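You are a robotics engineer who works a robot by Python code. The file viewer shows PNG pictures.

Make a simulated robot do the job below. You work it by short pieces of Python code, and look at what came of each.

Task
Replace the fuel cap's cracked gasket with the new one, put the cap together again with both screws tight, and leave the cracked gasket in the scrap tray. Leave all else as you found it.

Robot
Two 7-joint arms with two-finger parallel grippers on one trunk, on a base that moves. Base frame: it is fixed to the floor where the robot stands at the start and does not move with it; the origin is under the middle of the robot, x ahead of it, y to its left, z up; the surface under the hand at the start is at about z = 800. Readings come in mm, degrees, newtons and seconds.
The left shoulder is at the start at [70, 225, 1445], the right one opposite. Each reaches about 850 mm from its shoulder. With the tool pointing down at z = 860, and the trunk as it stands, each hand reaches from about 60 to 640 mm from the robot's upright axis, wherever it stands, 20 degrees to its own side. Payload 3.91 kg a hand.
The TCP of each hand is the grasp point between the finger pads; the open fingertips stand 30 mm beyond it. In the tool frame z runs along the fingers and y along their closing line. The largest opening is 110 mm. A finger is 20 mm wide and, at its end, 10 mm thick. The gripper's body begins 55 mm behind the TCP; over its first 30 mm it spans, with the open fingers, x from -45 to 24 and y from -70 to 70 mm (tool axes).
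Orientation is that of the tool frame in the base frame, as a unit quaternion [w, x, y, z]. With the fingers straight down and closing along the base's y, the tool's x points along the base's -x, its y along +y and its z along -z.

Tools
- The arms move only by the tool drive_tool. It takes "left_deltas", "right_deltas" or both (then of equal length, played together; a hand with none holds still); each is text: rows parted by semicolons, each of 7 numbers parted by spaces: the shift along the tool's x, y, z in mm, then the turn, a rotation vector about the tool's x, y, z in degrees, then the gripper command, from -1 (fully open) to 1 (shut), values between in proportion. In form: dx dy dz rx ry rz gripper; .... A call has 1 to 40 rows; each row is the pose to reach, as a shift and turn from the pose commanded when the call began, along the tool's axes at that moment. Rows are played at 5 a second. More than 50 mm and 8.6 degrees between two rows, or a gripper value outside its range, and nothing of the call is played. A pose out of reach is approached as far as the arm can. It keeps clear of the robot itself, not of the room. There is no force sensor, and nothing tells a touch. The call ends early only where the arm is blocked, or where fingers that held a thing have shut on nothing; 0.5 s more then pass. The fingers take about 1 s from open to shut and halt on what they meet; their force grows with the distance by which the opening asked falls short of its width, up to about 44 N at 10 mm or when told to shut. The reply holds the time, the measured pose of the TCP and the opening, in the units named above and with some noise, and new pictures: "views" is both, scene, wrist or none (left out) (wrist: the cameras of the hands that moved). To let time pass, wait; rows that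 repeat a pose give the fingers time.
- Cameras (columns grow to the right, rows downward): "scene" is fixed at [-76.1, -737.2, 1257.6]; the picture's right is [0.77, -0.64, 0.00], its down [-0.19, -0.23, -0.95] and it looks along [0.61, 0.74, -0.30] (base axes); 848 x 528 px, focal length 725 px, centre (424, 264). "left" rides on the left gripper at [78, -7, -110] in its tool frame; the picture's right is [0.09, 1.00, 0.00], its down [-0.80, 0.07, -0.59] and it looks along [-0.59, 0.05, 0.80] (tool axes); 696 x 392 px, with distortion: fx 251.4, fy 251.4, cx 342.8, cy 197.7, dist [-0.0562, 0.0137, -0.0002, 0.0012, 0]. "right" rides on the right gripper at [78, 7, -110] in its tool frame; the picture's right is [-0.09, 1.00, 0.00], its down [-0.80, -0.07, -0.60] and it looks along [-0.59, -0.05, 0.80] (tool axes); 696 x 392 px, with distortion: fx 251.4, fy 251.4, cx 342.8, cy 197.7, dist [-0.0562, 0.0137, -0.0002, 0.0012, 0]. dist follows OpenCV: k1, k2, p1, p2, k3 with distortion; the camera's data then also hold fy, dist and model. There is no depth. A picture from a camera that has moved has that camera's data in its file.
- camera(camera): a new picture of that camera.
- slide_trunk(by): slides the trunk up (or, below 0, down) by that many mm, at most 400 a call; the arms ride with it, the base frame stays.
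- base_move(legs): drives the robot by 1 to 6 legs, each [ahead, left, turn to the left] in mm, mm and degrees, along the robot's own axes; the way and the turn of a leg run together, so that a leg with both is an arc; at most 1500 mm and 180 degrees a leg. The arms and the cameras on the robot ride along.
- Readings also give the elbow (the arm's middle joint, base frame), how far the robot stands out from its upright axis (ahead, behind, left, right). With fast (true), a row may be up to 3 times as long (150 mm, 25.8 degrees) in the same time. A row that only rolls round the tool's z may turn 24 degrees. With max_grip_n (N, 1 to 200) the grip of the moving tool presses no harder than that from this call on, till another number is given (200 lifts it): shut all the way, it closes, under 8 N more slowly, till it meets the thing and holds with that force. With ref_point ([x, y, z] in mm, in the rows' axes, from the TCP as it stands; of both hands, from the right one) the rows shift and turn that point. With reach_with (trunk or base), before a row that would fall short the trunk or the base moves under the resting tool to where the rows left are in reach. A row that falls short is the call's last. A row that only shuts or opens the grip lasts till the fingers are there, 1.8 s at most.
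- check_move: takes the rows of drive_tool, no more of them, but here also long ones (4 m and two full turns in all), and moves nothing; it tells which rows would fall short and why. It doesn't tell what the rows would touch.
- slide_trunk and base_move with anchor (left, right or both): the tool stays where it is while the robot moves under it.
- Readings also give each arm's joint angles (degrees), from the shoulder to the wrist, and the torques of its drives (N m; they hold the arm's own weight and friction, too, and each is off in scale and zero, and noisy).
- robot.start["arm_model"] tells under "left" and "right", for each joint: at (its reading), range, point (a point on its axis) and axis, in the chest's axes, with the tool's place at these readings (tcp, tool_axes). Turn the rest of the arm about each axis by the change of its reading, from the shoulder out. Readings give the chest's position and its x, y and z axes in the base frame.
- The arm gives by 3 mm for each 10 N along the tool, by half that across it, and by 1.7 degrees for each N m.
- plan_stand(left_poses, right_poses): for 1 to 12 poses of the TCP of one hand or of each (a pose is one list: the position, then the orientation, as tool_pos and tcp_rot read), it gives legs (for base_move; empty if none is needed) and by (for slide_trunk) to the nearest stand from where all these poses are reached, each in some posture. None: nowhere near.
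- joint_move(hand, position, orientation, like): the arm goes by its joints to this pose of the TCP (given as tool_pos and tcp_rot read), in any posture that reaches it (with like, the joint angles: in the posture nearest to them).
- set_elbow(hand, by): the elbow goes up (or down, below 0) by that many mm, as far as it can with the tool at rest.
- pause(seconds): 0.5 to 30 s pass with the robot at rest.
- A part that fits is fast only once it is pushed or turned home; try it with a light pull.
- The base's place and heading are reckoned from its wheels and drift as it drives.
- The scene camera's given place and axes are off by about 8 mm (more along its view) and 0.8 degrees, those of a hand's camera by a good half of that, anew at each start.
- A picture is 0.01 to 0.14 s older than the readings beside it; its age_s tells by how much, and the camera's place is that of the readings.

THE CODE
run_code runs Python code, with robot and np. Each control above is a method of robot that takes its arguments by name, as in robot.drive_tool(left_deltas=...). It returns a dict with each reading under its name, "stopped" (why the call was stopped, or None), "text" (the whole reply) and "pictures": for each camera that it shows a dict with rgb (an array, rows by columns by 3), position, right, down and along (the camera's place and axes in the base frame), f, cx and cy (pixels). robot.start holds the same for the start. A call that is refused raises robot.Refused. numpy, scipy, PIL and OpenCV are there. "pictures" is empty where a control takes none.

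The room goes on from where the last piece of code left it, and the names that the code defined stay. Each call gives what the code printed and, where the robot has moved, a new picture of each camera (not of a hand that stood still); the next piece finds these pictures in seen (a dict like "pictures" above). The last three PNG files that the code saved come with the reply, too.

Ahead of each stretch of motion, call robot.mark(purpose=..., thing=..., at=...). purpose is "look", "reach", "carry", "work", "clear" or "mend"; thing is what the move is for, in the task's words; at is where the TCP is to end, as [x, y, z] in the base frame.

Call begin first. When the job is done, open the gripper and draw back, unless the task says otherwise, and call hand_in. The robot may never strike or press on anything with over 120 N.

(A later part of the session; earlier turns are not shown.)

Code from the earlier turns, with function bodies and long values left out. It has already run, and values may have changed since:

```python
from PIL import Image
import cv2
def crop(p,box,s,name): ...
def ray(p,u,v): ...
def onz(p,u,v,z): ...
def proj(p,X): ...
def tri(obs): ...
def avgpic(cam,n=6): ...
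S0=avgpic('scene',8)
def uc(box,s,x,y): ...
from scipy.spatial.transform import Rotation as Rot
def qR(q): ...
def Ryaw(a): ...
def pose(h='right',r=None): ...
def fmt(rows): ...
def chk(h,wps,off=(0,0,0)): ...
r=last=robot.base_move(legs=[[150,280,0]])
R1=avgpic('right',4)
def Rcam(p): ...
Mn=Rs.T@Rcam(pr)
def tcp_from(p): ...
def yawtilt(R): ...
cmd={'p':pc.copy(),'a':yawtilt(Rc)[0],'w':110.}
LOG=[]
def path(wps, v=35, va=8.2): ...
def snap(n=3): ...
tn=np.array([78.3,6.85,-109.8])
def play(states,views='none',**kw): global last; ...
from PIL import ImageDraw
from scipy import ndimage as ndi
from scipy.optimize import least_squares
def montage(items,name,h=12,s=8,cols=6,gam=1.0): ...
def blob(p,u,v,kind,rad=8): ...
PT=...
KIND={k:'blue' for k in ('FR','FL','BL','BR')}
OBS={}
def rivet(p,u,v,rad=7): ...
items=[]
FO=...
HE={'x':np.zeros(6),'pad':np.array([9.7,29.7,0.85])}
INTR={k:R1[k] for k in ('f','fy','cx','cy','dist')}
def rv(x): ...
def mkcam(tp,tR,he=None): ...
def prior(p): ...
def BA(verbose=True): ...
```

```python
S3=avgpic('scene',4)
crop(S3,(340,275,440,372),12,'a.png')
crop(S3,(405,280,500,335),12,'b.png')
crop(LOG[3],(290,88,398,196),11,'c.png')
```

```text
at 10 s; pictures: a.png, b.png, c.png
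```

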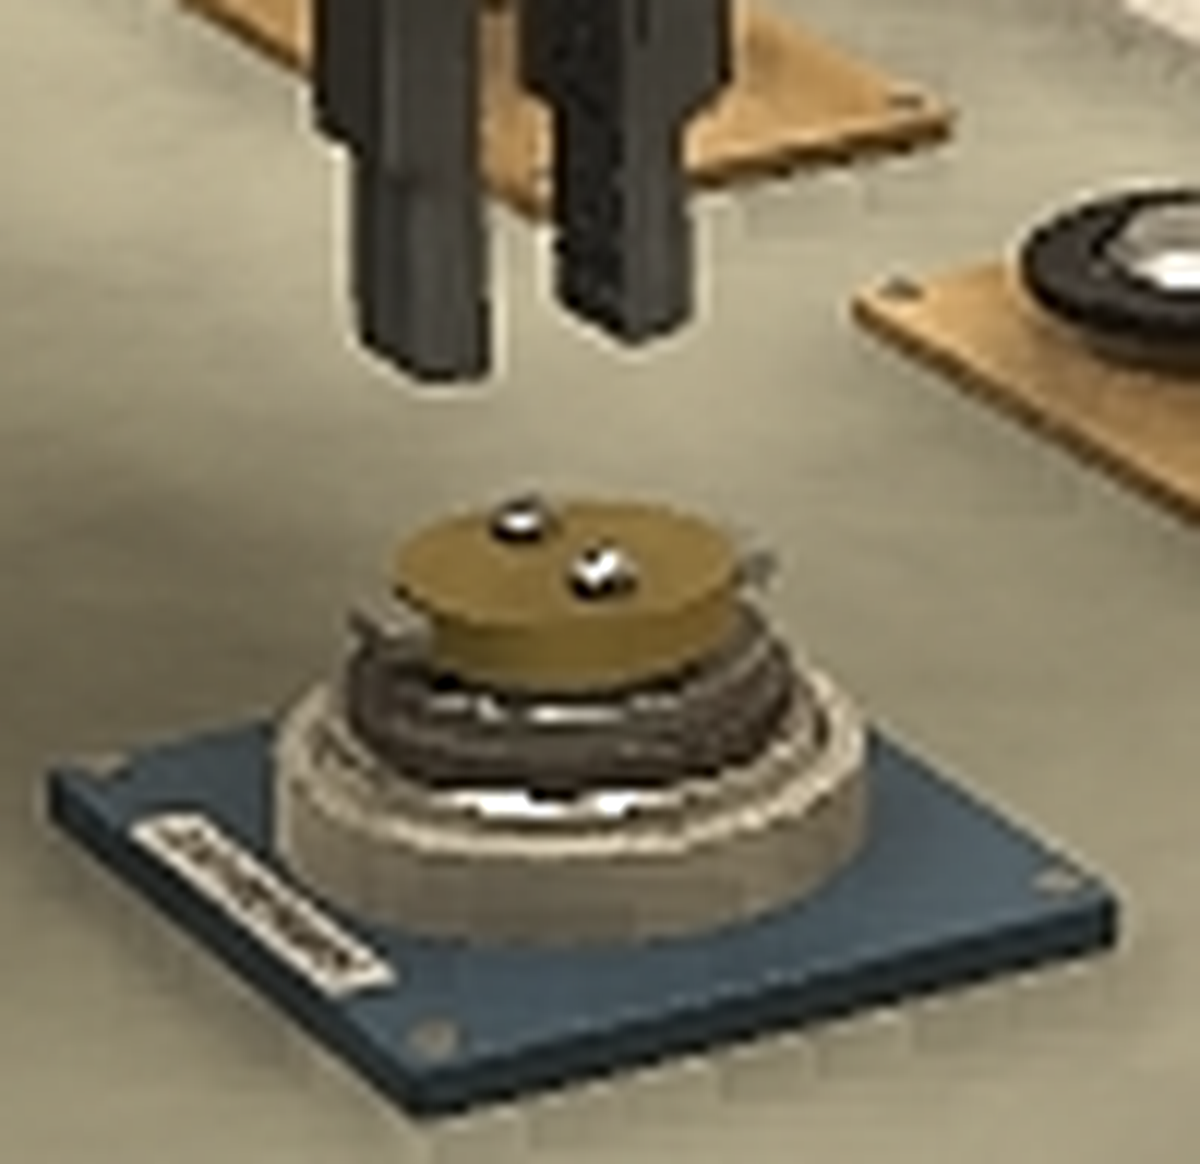

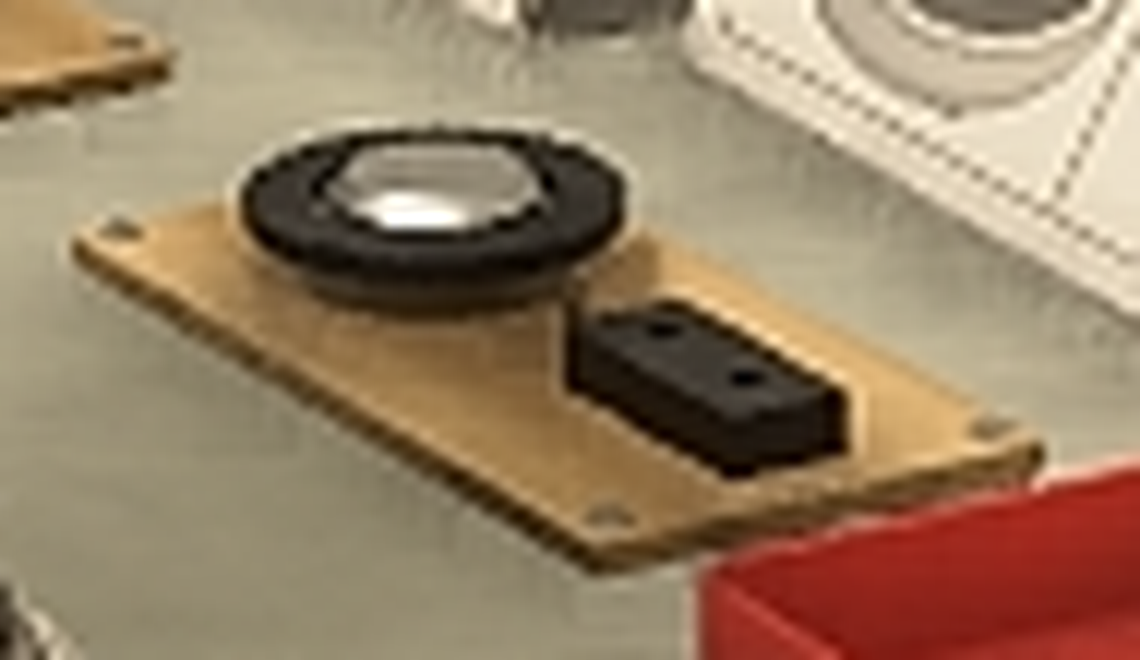

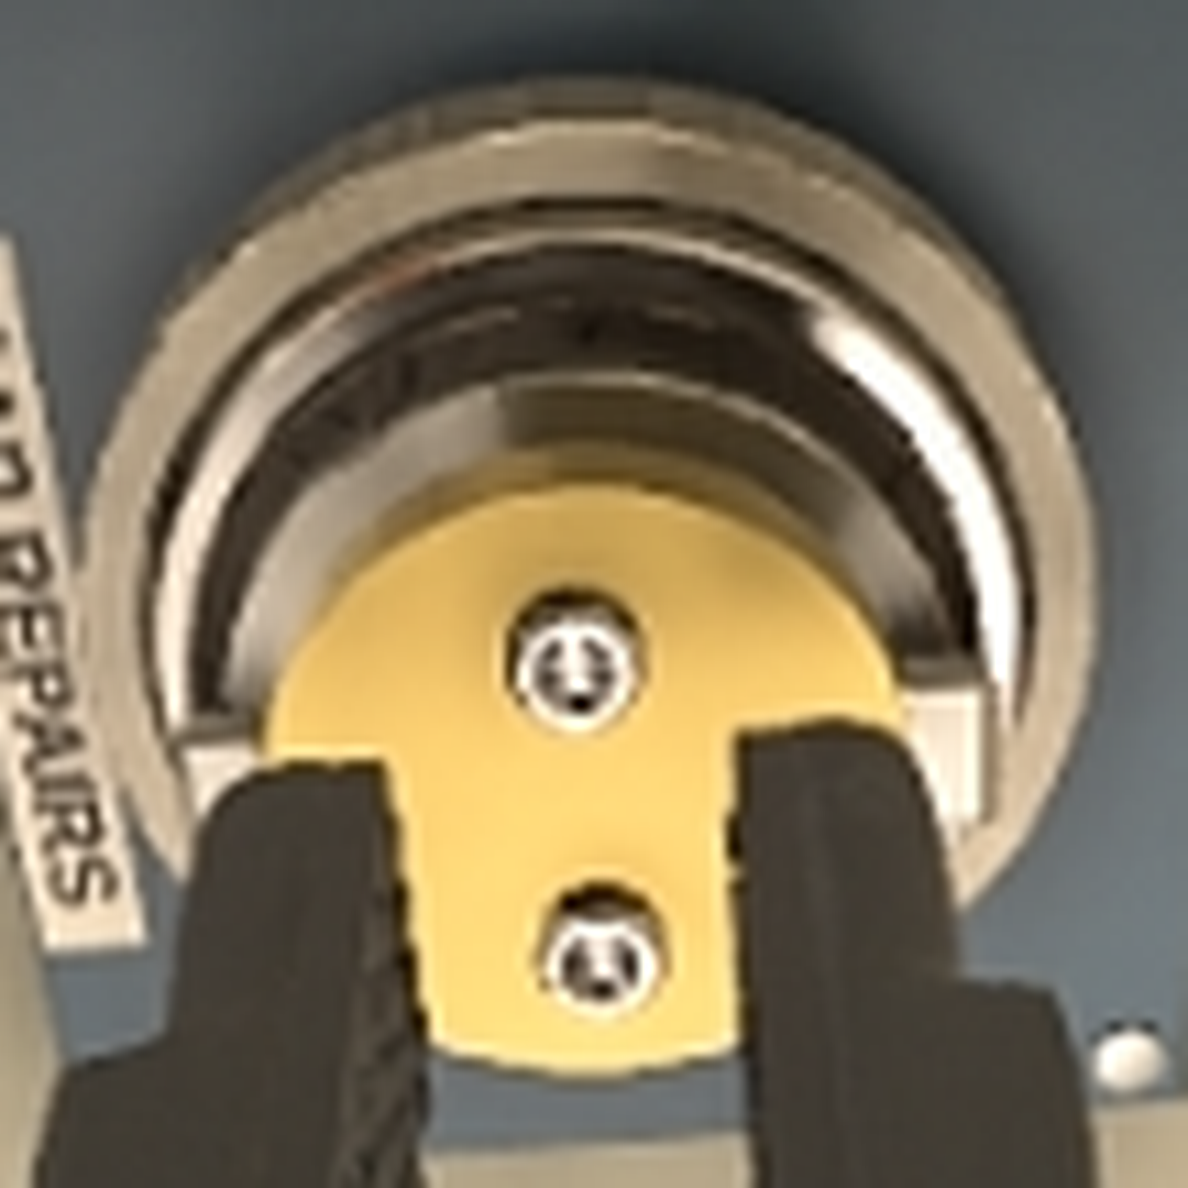

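```python
SO={k:uc((340,275),12,*v) for k,v in dict(FR=(435,1038),FL=(105,768),BR=(1056,880),s1=(521,521),s2=(602,574)).items()}
SO.update({k:uc((405,280),12,*v) for k,v in dict(wFL=(121,228),wFR=(609,516),wBR=(992,427),h1=(661,329),h2=(746,376)).items()})
SF=[(3,-1,-1,*uc((340,275),12,491,373)),(3,1,1,*uc((340,275),12,555,302)),(3,-1,1,*uc((340,275),12,632,347))]
OBS[(0,'wBR')]=np.array(uc((225,140),8,243,600)); OBS[(3,'wBR')]=np.array([587.3,98.0])
HE['s']=np.zeros(6)
def mkscene(x=None):
    x=HE['s'] if x is None else x
    C=rv(x[3:])@Rcam(S0)
    return dict(f=S0['f'],cx=S0['cx'],cy=S0['cy'],position=S0['position']+x[:3],right=C[:,0],down=C[:,1],along=C[:,2])
def BA(verbose=True,nview=99):
    keys=sorted({k for _,k in OBS if sum(1 for o in OBS if o[1]==k)>=2}); views=sorted({i for i,k in OBS if k in keys})
    pri={i:prior(LOG[i]) for i in views}
    byv={i:[k for k in keys if (i,k) in OBS] for i in views}; N=15
    x0=np.concatenate([HE['x'],HE['pad'],HE['s'],np.zeros(6*len(views))]+[PT[k] for k in keys])
    def unpack(x):
        V={i:(pri[i][0]+x[N+6*j:N+3+6*j],rv(x[N+3+6*j:N+6+6*j])@pri[i][1]) for j,i in enumerate(views)}
        o=N+6*len(views); return V,{k:x[o+3*j:o+3*j+3] for j,k in enumerate(keys)}
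    def res(x,parts=False):
        V,Q=unpack(x); r=[]
        for i in views:
            c=mkcam(*V[i],x[:6]); r.append(((proj(c,[Q[k] for k in byv[i]])-[OBS[(i,k)] for k in byv[i]])/0.18).ravel())
        c=mkcam(np.zeros(3),np.eye(3),x[:6])
        rf=((proj(c,[[sx*x[6],sy*(w/2+x[8]),x[7]] for w,sx,sy,u,v in FO])-[f[3:] for f in FO])/0.25).ravel()
        rp=(x[N:N+6*len(views)].reshape(-1,6)/[.35,.35,.35,.1,.1,.1]).ravel()
        sc=mkscene(x[9:15])
        XS=[Q[k] for k in SO]+[V[i][0]+V[i][1]@np.array([sx*x[6],sy*(LOG[i]['last']['right_width']/2+x[8]),x[7]]) for i,sx,sy,u,v in SF]
        rs=((proj(sc,XS)-(list(SO.values())+[f[3:] for f in SF]))/0.3).ravel()
        zs=np.array([Q[k][2] for k in ('FR','FL','BL','BR')]); zw=np.array([Q[k][2] for k in ('wFR','wFL','wBR','sw1')])
        ro=np.concatenate([x[:3]/2.5,x[3:6]/.4,(x[6:9]-[9.7,29.7,.85])/[.4,.3,.4],x[9:12]/8,x[12:15]/.7,(zs-zs.mean())/.05,(zw-zw.mean())/.1,[(Q['s1'][2]-Q['s2'][2])/.1,(Q['h1'][2]-Q['h2'][2])/.05]])
        if parts: return np.concatenate(r),rf,rp,rs
        return np.concatenate(r+[rf,rp,ro,rs])
    s=least_squares(res,x0,loss='soft_l1',f_scale=2); x=s.x
    sd=np.sqrt(np.diag(np.linalg.inv(s.jac.T@s.jac)))
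    HE['x']=x[:6];HE['pad']=x[6:9];HE['s']=x[9:15]; V,Q=unpack(x); PT.update(Q)
    for i in views: LOG[i]['bp'],LOG[i]['bR']=V[i]; LOG[i]['cam']=dict(mkcam(*V[i]),rgb=LOG[i]['rgb'])
    if verbose:
        print('he',x[:N],'sd',sd[:9],'rms',[round(float(np.sqrt(np.mean(a**2))),2) for a in res(x,True)])
        o=N+6*len(views)
        for j,k in enumerate(keys): print(k,Q[k],sd[o+3*j:o+3*j+3])
        for j,i in list(enumerate(views))[-nview:]: print(i,'%.2f'%yawtilt(V[i][1])[0],yawtilt(V[i][1])[1],'d',x[N+6*j:N+6+6*j],'tip',V[i][0]+30*V[i][1][:,2], 'off',V[i][0]+30*V[i][1][:,2]+[0,0,30]-LOG[i].get('cmd',{'p':0})['p'])
BA()
SC=dict(mkscene(),rgb=S3['rgb'])
C0=(PT['s1']+PT['s2'])/2; print('centre',C0,np.mean([PT[k] for k in ('FR','FL','BL','BR')],0),np.linalg.norm(PT['s1']-PT['s2']),np.degrees(np.arctan2(*(PT['s1']-PT['s2'])[:2])),np.degrees(np.arctan2(*(PT['FL']-PT['FR']+PT['BL']-PT['BR'])[:2])))
def fitrz(obs,c,r0,z0,free=False):
    f=lambda x:[np.linalg.norm(onz(p,u,v,x[1])[:2]-(x[2:] if free else c[:2]))-x[0] for p,u,v in obs]
    s=least_squares(f,[r0,z0]+(list(c[:2]) if free else [])); return s.x,s.fun
c3=LOG[3]['cam']; a=lambda x,y:(SC,*uc((340,275),12,x,y)); b=lambda x,y:(c3,*uc((290,88),11,x,y))
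print('plate top',fitrz([a(395,563),a(743,560),a(570,625),a(570,500),b(580,481),b(590,1078),b(268,720),b(905,700)],C0,22,846))
print('plate bottom',fitrz([a(395,620),a(743,620),a(570,692),b(580,446)],C0,22,838))
print('ring top',fitrz([a(570,707),a(366,650),a(775,640),b(580,372),b(232,660),b(935,640)],C0,25,835))
print('gasket top',fitrz([a(570,750),a(345,680),a(795,670),b(580,304),b(190,690),b(978,640)],C0,28,830))
print('gasket bottom',fitrz([a(560,789),a(346,715),a(796,700),b(580,243)],C0,28,825))
print('nest top',fitrz([a(560,853),a(272,750),a(868,735),b(580,120),b(75,640),b(1100,600)],C0,38,820))
print('head',fitrz([b(505,660),b(645,660),b(575,590),b(577,740)],PT['s1'],4,847))
```

```text
he [ 1.59  0.85  0.36 -0.18 -0.02  0.24  9.64 29.69  0.88  1.05 -2.27 -1.43
  0.58  0.56 -0.03] sd [0.33 0.3  0.43 0.09 0.1  0.08 0.07 0.3  0.09] rms [0.47, 0.56, 0.62, 0.52]
BL [585.92 138.43 808.43] [0.32 0.3  0.64]
BR [569.74  41.88 808.43] [0.37 0.49 0.64]
FL [499.01 152.81 808.43] [0.31 0.27 0.64]
FR [483.18  56.21 808.43] [0.38 0.45 0.64]
h1 [711.48 125.85 815.5 ] [0.72 0.46 0.89]
h2 [707.94 104.16 815.5 ] [0.71 0.51 0.89]
s1 [536.48 108.38 846.27] [0.27 0.32 0.58]
s2 [532.91  86.65 846.27] [0.28 0.36 0.58]
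sw1 [689.93 311.28 805.71] [0.72 0.59 0.91]
wBR [737.18  84.99 805.7 ] [0.83 0.6  0.9 ]
wFL [697.36 231.73 805.71] [0.7  0.4  0.91]
wFR [674.36  95.11 805.73] [0.59 0.51 0.9 ]
0 0.19 [-0.12 -0.1 ] d [ 0.22 -0.13  0.15 -0.04  0.    0.03] tip [591.65 226.9  946.32] off [591.65 226.9  976.32]
1 -39.88 [-0.26 -0.09] d [-0.8  -0.06  0.17  0.02  0.03  0.02] tip [558.57 159.04 917.24] off [-1.43 -0.96  2.24]
2 -72.28 [-0.22 -0.16] d [-0.02  0.22 -0.09 -0.    0.01 -0.02] tip [541.99 119.07 891.26] off [-1.01 -2.93  1.26]
3 -98.86 [ 0.06 -0.11] d [ 0.37 -0.02 -0.24 -0.05 -0.02 -0.03] tip [535.67 105.7  871.71] off [-1.83 -1.8   1.71]
centre [534.69  97.51 846.27] [534.46  97.33 808.43] 22.016772875805195 9.328711576273154 9.407833173494177
plate top (array([ 22.09, 844.35]), array([-0.63,  0.85, -0.56, -0.65,  0.14,  0.89,  0.03, -0.08]))
plate bottom (array([ 22.03, 835.59]), array([ 0.04,  0.69,  0.15, -0.87]))
ring top (array([ 25.75, 834.92]), array([-0.31, -0.02,  1.49,  0.15, -0.4 , -0.91]))
gasket top (array([ 28.62, 830.39]), array([-0.17, -0.24,  0.9 ,  0.25, -0.07, -0.66]))
gasket bottom (array([ 29.73, 825.68]), array([-0.08, -1.28, -0.34,  1.7 ]))
nest top (array([ 38.16, 820.72]), array([-0.02, -0.21,  0.34, -0.05,  0.11, -0.16]))
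head (array([  4.89, 847.53]), array([-0.31, -0.43,  0.41,  0.33]))
at 10 s; pictures: none, as the robot has not moved
```

```python
def wood(p,u,v): return blob(p,u,v,'wood',rad=6)
def locate(p,extra={},add=True,show=None,use=('FR','FL','BL','BR','wFR','wFL','h1','h2')):
    i=[j for j,q in enumerate(LOG) if q is p][0]
    pp,pR=prior(p); c=mkcam(pp,pR); ob=dict(extra)
    for k in use:
        X=PT[k]
        if (X-c['position'])@c['along']<40: continue
        u,v=proj(c,X)[0]
        if not(8<u<688 and 6<v<385): continue
        f=rivet(p,u,v,3.5) if KIND[k]=='blue' else blob(p,u,v,KIND[k],7)
        if f is not None and np.hypot(f[0]-u,f[1]-v)<3.5: ob[k]=f
    for it in range(3):
        ks=list(ob)
        def res(x):
            c=mkcam(pp+x[:3],rv(x[3:])@pR)
            return np.concatenate([((proj(c,[PT[k] for k in ks])-[ob[k] for k in ks])/.2).ravel() if ks else [],x/[.35,.35,.35,.1,.1,.1]])
        s=least_squares(res,np.zeros(6),loss='soft_l1')
        e=np.linalg.norm(s.fun[:-6].reshape(-1,2),axis=1)*.2
        if len(e) and e.max()>0.6 and it<2: ob.pop(ks[int(e.argmax())])
        else: break
    p['bp'],p['bR']=pp+s.x[:3],rv(s.x[3:])@pR; p['cam']=dict(mkcam(p['bp'],p['bR']),rgb=p['rgb']); p['tip']=p['bp']+30*p['bR'][:,2]
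    if add:
        for k in ob: OBS[(i,k)]=np.array(ob[k])
    print('   TIP',p['tip'],'yaw %.2f'%yawtilt(p['bR'])[0],yawtilt(p['bR'])[1],'off',p['tip']+[0,0,30]-p['cmd']['p'],'|',{k:round(float(x),2) for k,x in zip(ks,e)},'d',s.x)
    return p['tip']
def zoom(p,name,box=(290,110,400,210),s=10,marks=[],gam=1.0,circ=[]):
    im=Image.fromarray((255*(p['rgb']/255.)**gam).astype(np.uint8)).crop(box); im=im.resize((im.width*s,im.height*s),Image.BICUBIC); d=ImageDraw.Draw(im)
    c=p.get('cam',p)
    for X in marks:
        u,v=(proj(c,X)[0]+.5-box[:2])*s; d.line([u-6,v,u+6,v],fill=(255,0,0)); d.line([u,v-6,u,v+6],fill=(255,0,0))
    for X,r_ in circ:
        t=np.linspace(0,2*np.pi,int(24+r_*3)); uv=(proj(c,np.array(X)+r_*np.stack([np.cos(t),np.sin(t),0*t],1))+.5-box[:2])*s
        for u,v in uv: d.ellipse([u-1,v-1,u+1,v+1],fill=(0,255,255))
    if name: im.save(name)
    return im
def rel(dx=0,dy=0,dz=0): return cmd['p']+[dx,dy,dz]
TH=-9.37; ey=np.array([-np.sin(np.radians(TH)),np.cos(np.radians(TH)),0]); ex=np.array([ey[1],-ey[0],0])
C0=np.array([534.55,97.4,0]); A1=C0+11*ey; A2=C0-11*ey; print(A1,A2)
Z=lambda X,z:np.array([X[0],X[1],z],float)
play(path([(rel(.7,2.5,-12),-99.4,16),(rel(.7,2.5,-19),None,None)],v=7)); p=snap(); locate(p)
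zoom(p,'a.png',marks=[PT['s1'],PT['s2']],circ=[(Z(C0,844.3),22)])
```

```text
[536.34 108.25   0.  ] [532.76  86.55   0.  ]
{"right joints allow a turn about the tool's z of": [20.0, -360.0]}
#4 cmd [538.2 110.  881. ] -99.4 16.0 | read [537.2, 108.4, 882.1] cam-tcp [536.1  108.72 881.86] yaw -99.36 tilt [-0.11 -0.02] w 17.9
   q [-9.6, -5.4, -8.0, 90.5, 38.9, -79.4, 68.0] tau [6.17, -2.11, -2.31, 8.88, -0.04, -0.05, -0.05] chest [158.4, 298.5, 1445.2]
   TIP [535.94 108.62 851.76] yaw -99.36 [-0.24 -0.08] off [-2.26 -1.38  0.76] | {'FL': 0.03, 'BL': 0.03, 'BR': 0.11, 'wFR': 0.06, 'h1': 0.06, 'h2': 0.04} d [-0.59  0.1  -0.22  0.01  0.1   0.02]
at 11 s; pictures: scene, right, a.png
```

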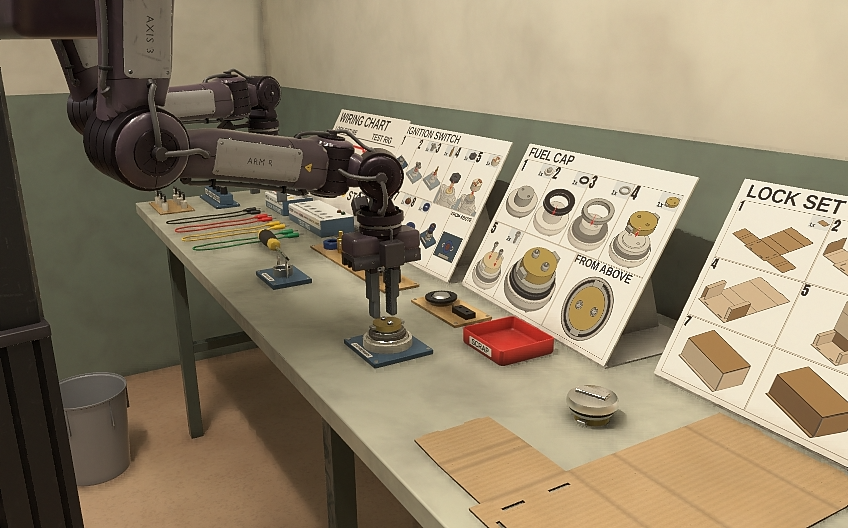

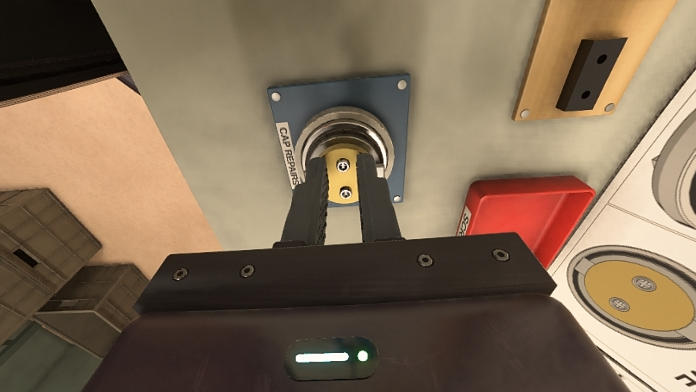

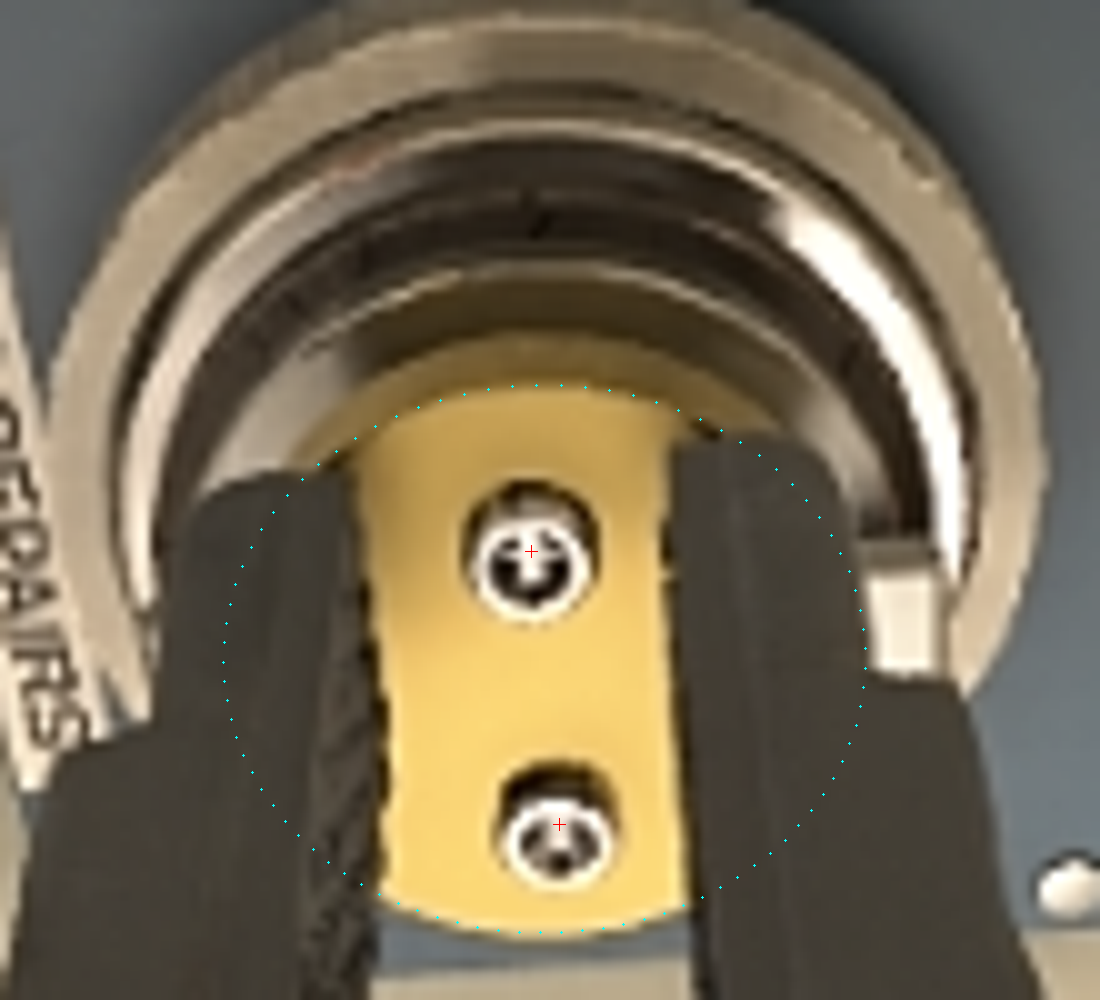

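```python
play(path([(rel(.45,-.3,-6.8),None,None)],v=3.5)+[(rel(.45,-.3,-6.8),cmd['a'],0)]); p=snap(); locate(p)
zoom(p,'a.png',marks=[PT['s1'],PT['s2']],circ=[(Z(C0,844.3),22)])
def szoom(name,box=(340,275,440,372),s=11,n=2,**kw):
    q=avgpic('scene',n); q['cam']=mkscene(); zoom(q,name,box,s,**kw); return q
szoom('b.png')
print(robot.check_move(right_deltas=fmt([[0,0,0,0,0,-a,1] for a in range(20,361,20)]))['text'])
```

```text
{"right joints allow a turn about the tool's z of": [20.0, -360.0]}
#5 cmd [538.65 109.7  874.2 ] -99.4 0 | read [536.6, 107.6, 875.8] cam-tcp [537.09 107.44 874.82] yaw -99.35 tilt [-0.22  0.04] w 7.9
   q [-9.1, -6.3, -6.8, 89.0, 38.0, -78.2, 67.8] tau [6.82, -2.12, -2.0, 9.16, -0.07, 0.03, -0.08] chest [158.2, 298.6, 1445.2]
   TIP [537.03 107.79 844.87] yaw -99.28 [-0.21 -0.04] off [-1.62 -1.91  0.67] | {'FL': 0.15, 'BL': 0.15, 'BR': 0.09, 'wFR': 0.08, 'h1': 0.17, 'h2': 0.12} d [ 0.29  0.29 -0.43  0.02  0.01  0.02]
every row is in reach
at 12 s; pictures: scene, right, a.png, b.png
```

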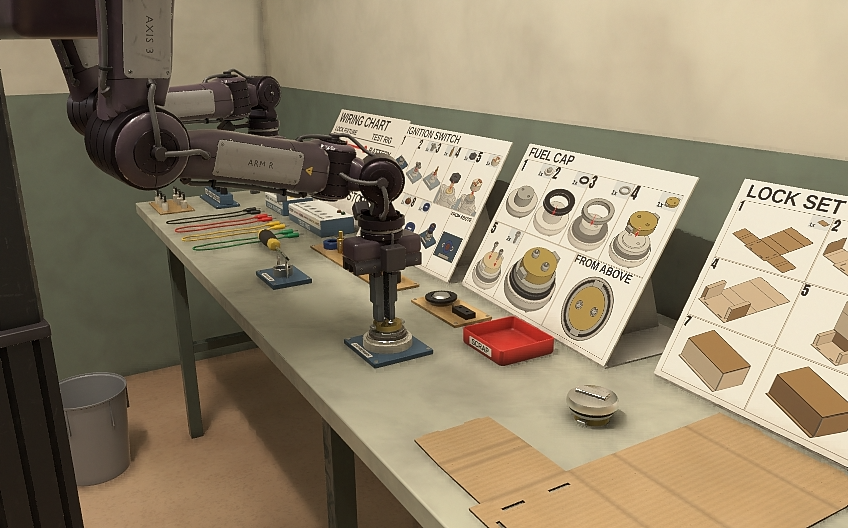

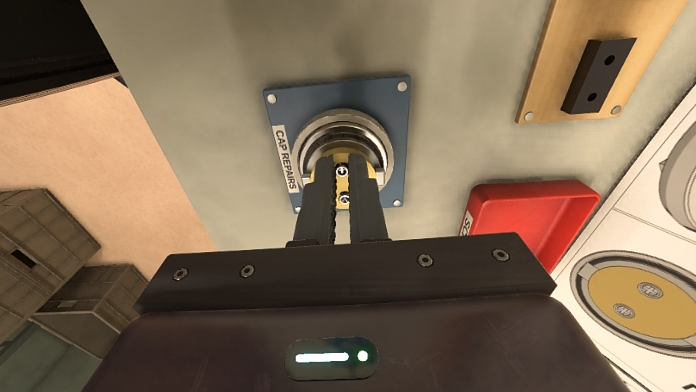

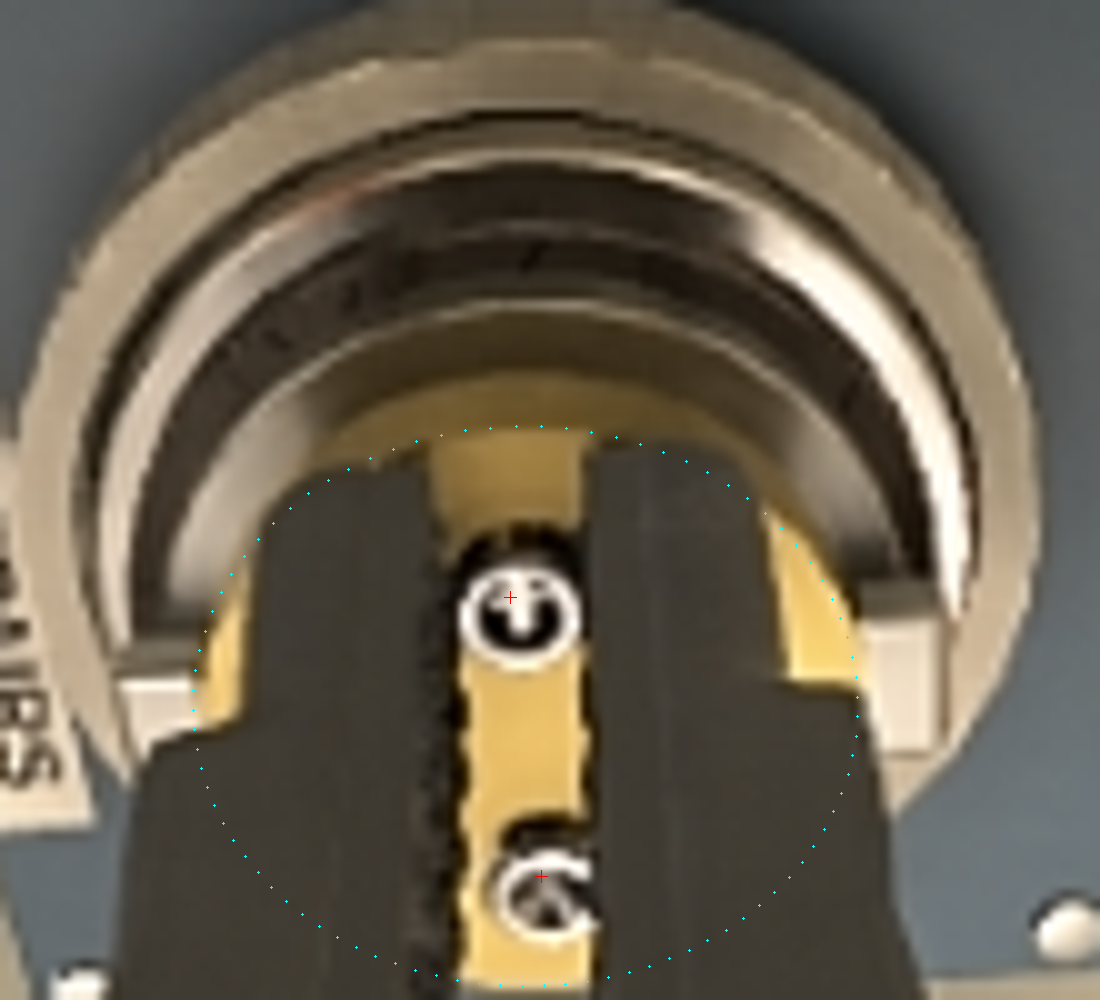

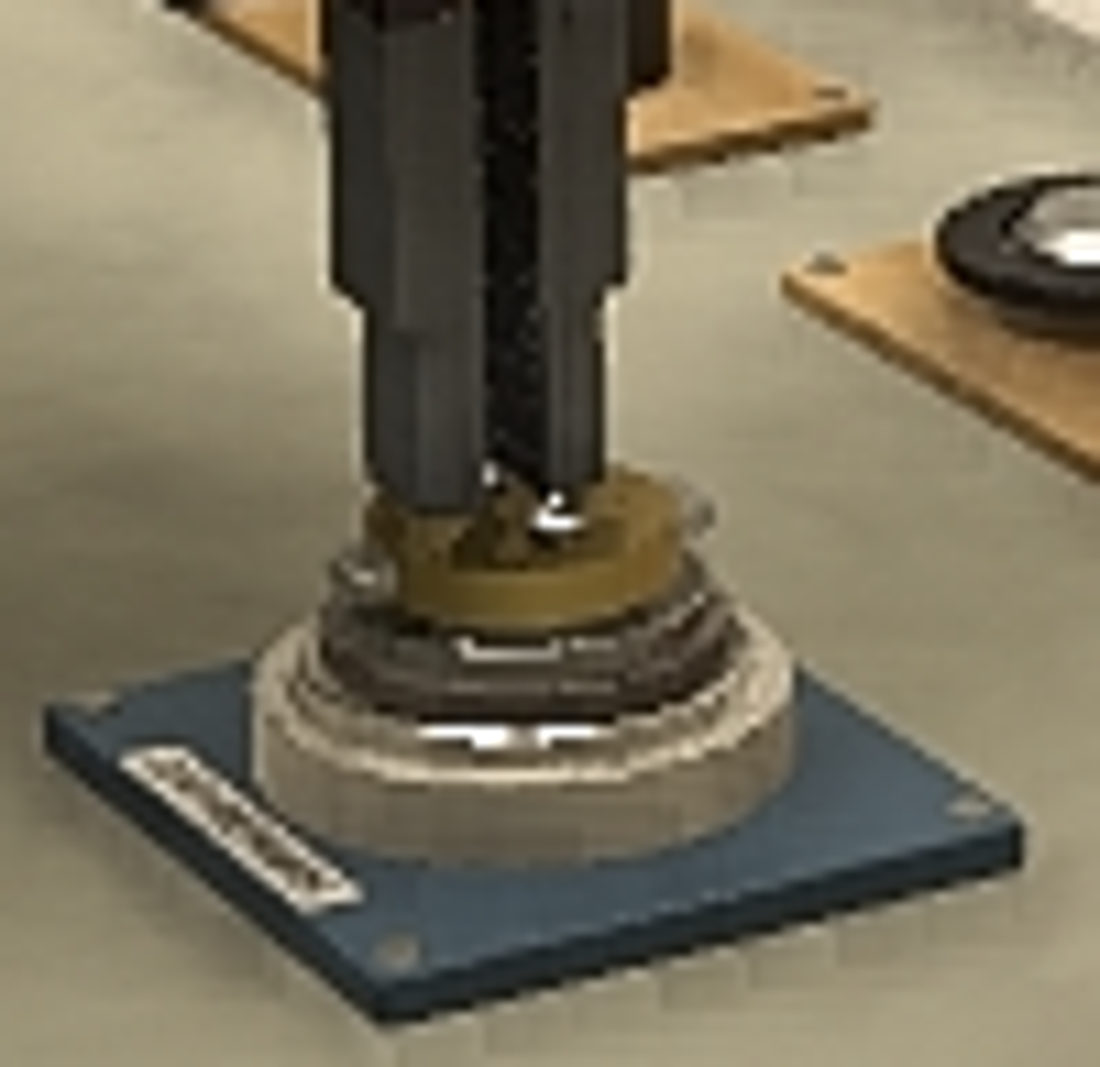

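```python
robot.mark(purpose="work",thing="first screw of the fuel cap",at=[536,108,876])
play(path([(None,-19.4,0)],va=10)); p=snap(); locate(p)
zoom(p,'a.png',box=(280,110,400,220),s=9,marks=[PT['s1'],PT['s2']],circ=[(Z(C0,844.3),22)])
szoom('b.png')
```

```text
{"right joints allow a turn about the tool's z of": [100.0, -340.0]}
#6 cmd [538.65 109.7  874.2 ] -19.4 0.0 | read [535.9, 106.4, 875.7] cam-tcp [536.47 106.6  874.39] yaw -19.28 tilt [-0.04  0.12] w 7.8
   q [-11.5, 1.0, -5.6, 91.8, -0.1, -80.1, 25.2] tau [6.56, 0.44, -0.68, 8.71, 0.04, -0.01, -0.11] chest [158.0, 298.4, 1445.2]
   TIP [536.7  107.99 844.7 ] yaw -19.23 [-0.04  0.15] off [-1.95 -1.71  0.5 ] | {'FR': 0.16, 'FL': 0.07, 'BL': 0.07, 'BR': 0.12} d [ 0.53  1.41 -0.34  0.08 -0.04  0.03]
at 14 s; pictures: scene, right, a.png, b.png
```

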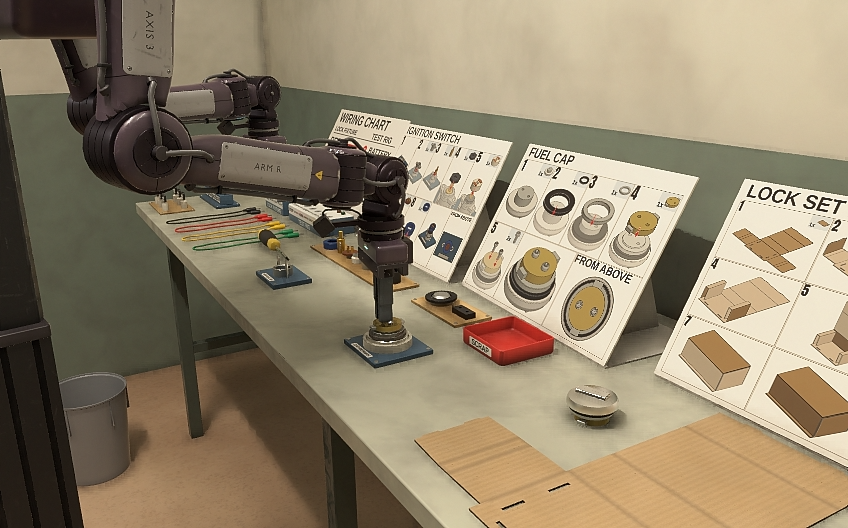

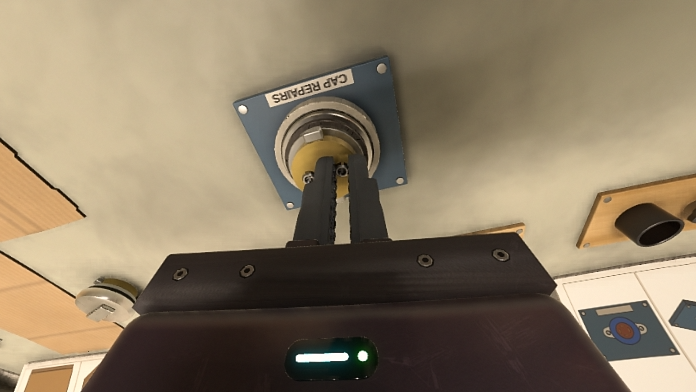

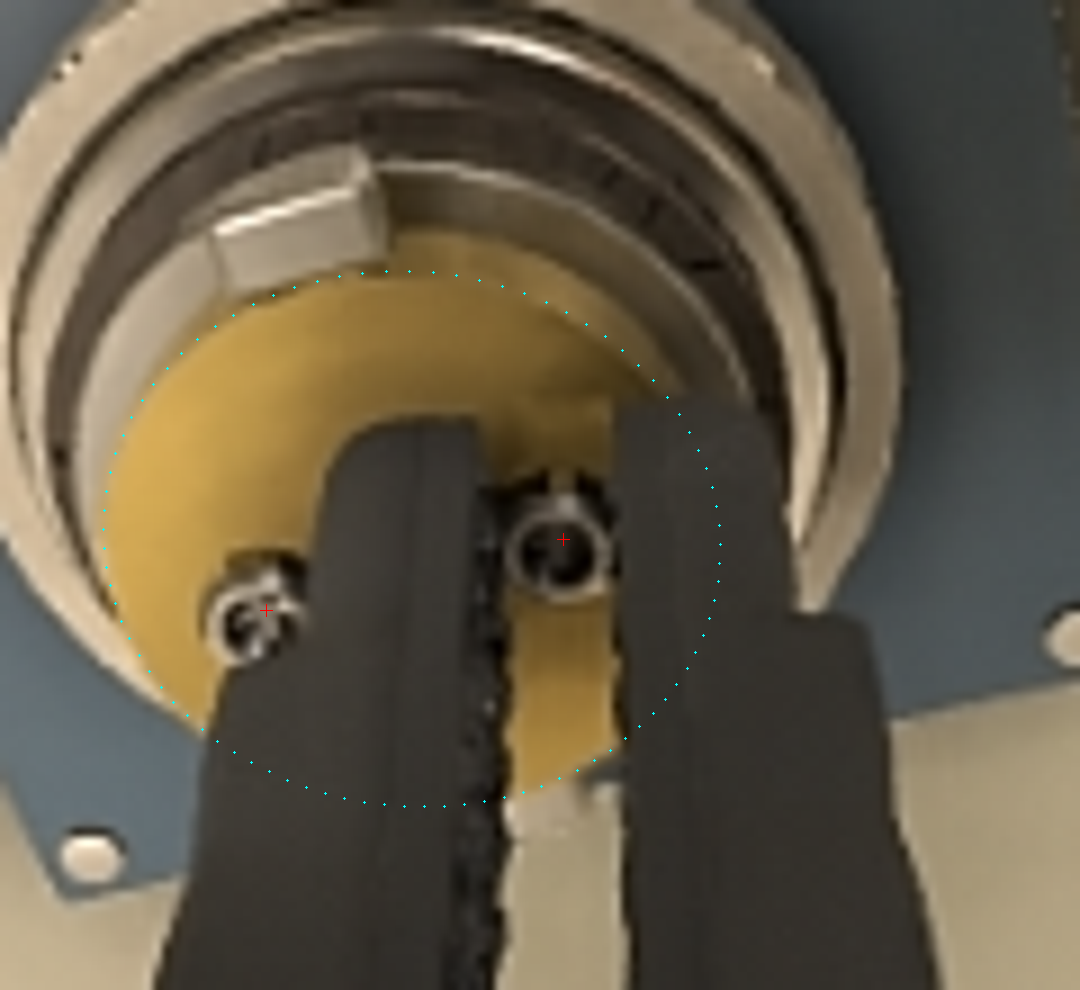

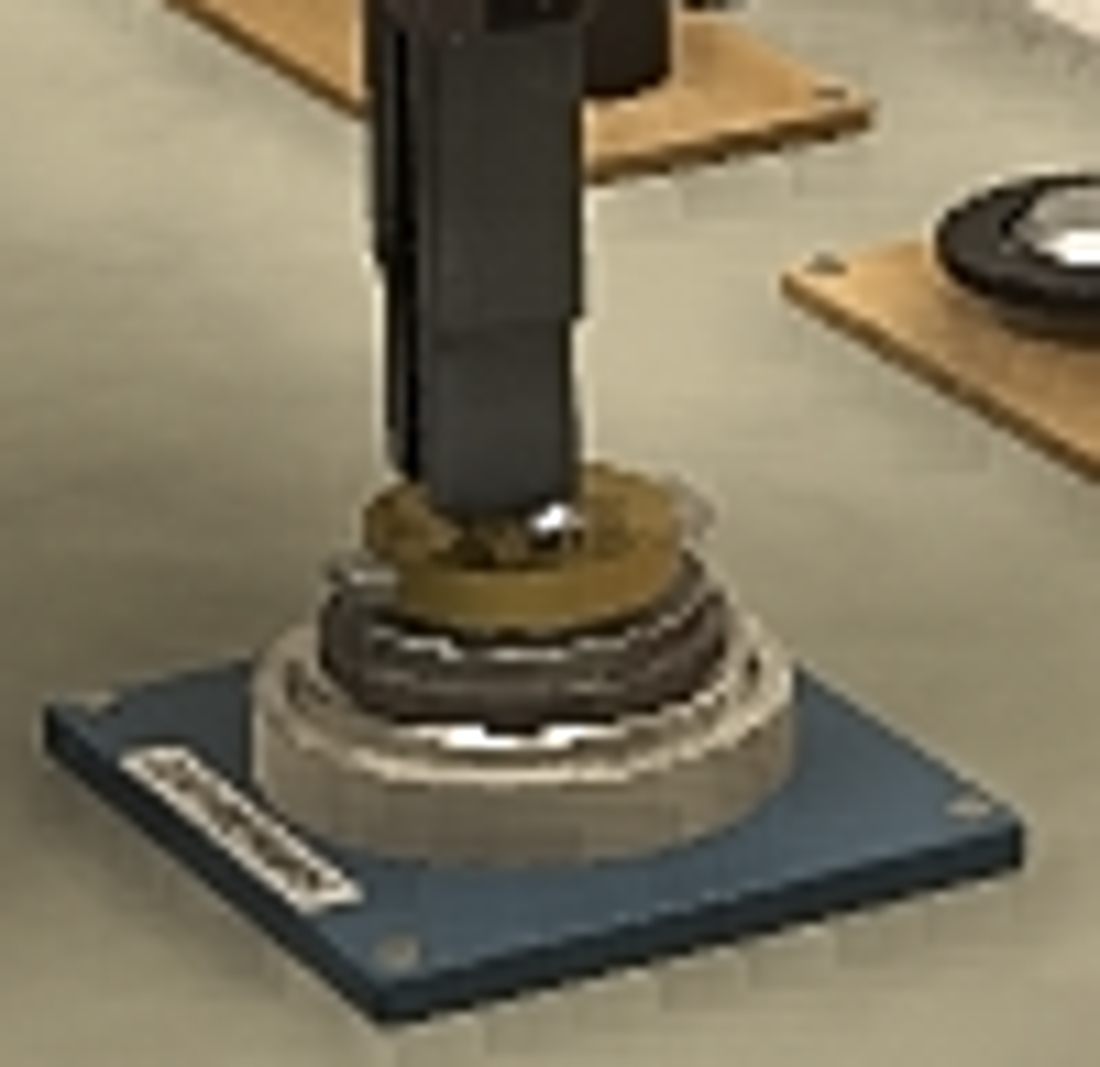

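```python
def held(p,name,s=14):
    return zoom(p,name,box=(318,148,368,198),s=s,gam=0.8)
def side(ims,name):
    M=Image.new('RGB',(sum(i.width for i in ims),max(i.height for i in ims))); x=0
    for i in ims: M.paste(i,(x,0)); x+=i.width
    M.save(name)
ok=play(path([(None,110.6,0)],va=15)); p=snap(); locate(p)
zoom(p,'a.png',box=(280,110,400,220),s=8,marks=[PT['s1'],PT['s2']],circ=[(Z(C0,844.3),22)])
if ok and last['right_width']>6:
    play(path([(None,260.6,0)],va=15)); p=snap(); locate(p)
    zoom(p,'b.png',box=(280,110,400,220),s=8,marks=[PT['s1'],PT['s2']],circ=[(Z(C0,844.3),22)])
szoom('c.png')
```

```text
{"right joints allow a turn about the tool's z of": [230.0, -210.0]}
#7 cmd [538.65 109.7  874.2 ] 110.6 0.0 | read [536.5, 108.3, 875.7] cam-tcp [537.   108.36 876.1 ] yaw 110.82 tilt [-0.35  0.13] w 7.5
   q [-0.7, 16.9, -13.1, 84.9, -60.6, -71.0, -37.7] tau [8.89, 4.33, 1.39, 7.35, 0.07, -0.21, -0.09] chest [158.5, 298.2, 1445.7]
   TIP [536.58 108.25 845.37] yaw 110.64 [-0.32  0.03] off [-2.07 -1.45  1.17] | {'FR': 0.16, 'BL': 0.23, 'BR': 0.06, 'h1': 0.1, 'h2': 0.07} d [-0.   -0.1  -0.52 -0.01 -0.01 -0.21]
{"right joints allow a turn about the tool's z of": [360.0, -60.0]}
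#8 cmd [538.65 109.7  874.2 ] 260.6 0.0 | read [536.6, 107.8, 876.1] cam-tcp [536.74 105.92 876.42] yaw -98.99 tilt [-0.34 -0.01] w 7.5
   q [24.9, 38.1, -57.5, 84.1, -64.3, -43.0, -150.2] tau [11.69, 6.52, 3.22, 3.63, 0.12, -0.4, -0.09] chest [157.5, 299.0, 1446.6]
   TIP [536.7  107.22 845.96] yaw -98.93 [-0.32  0.02] off [-1.95 -2.48  1.76] | {'FL': 0.15, 'BL': 0.28, 'BR': 0.2, 'wFR': 0.14, 'h1': 0.08, 'h2': 0.19} d [ 0.2   0.35 -0.3   0.06  0.02  0.03]
at 19 s; pictures: scene, right, a.png, b.png, c.png
```

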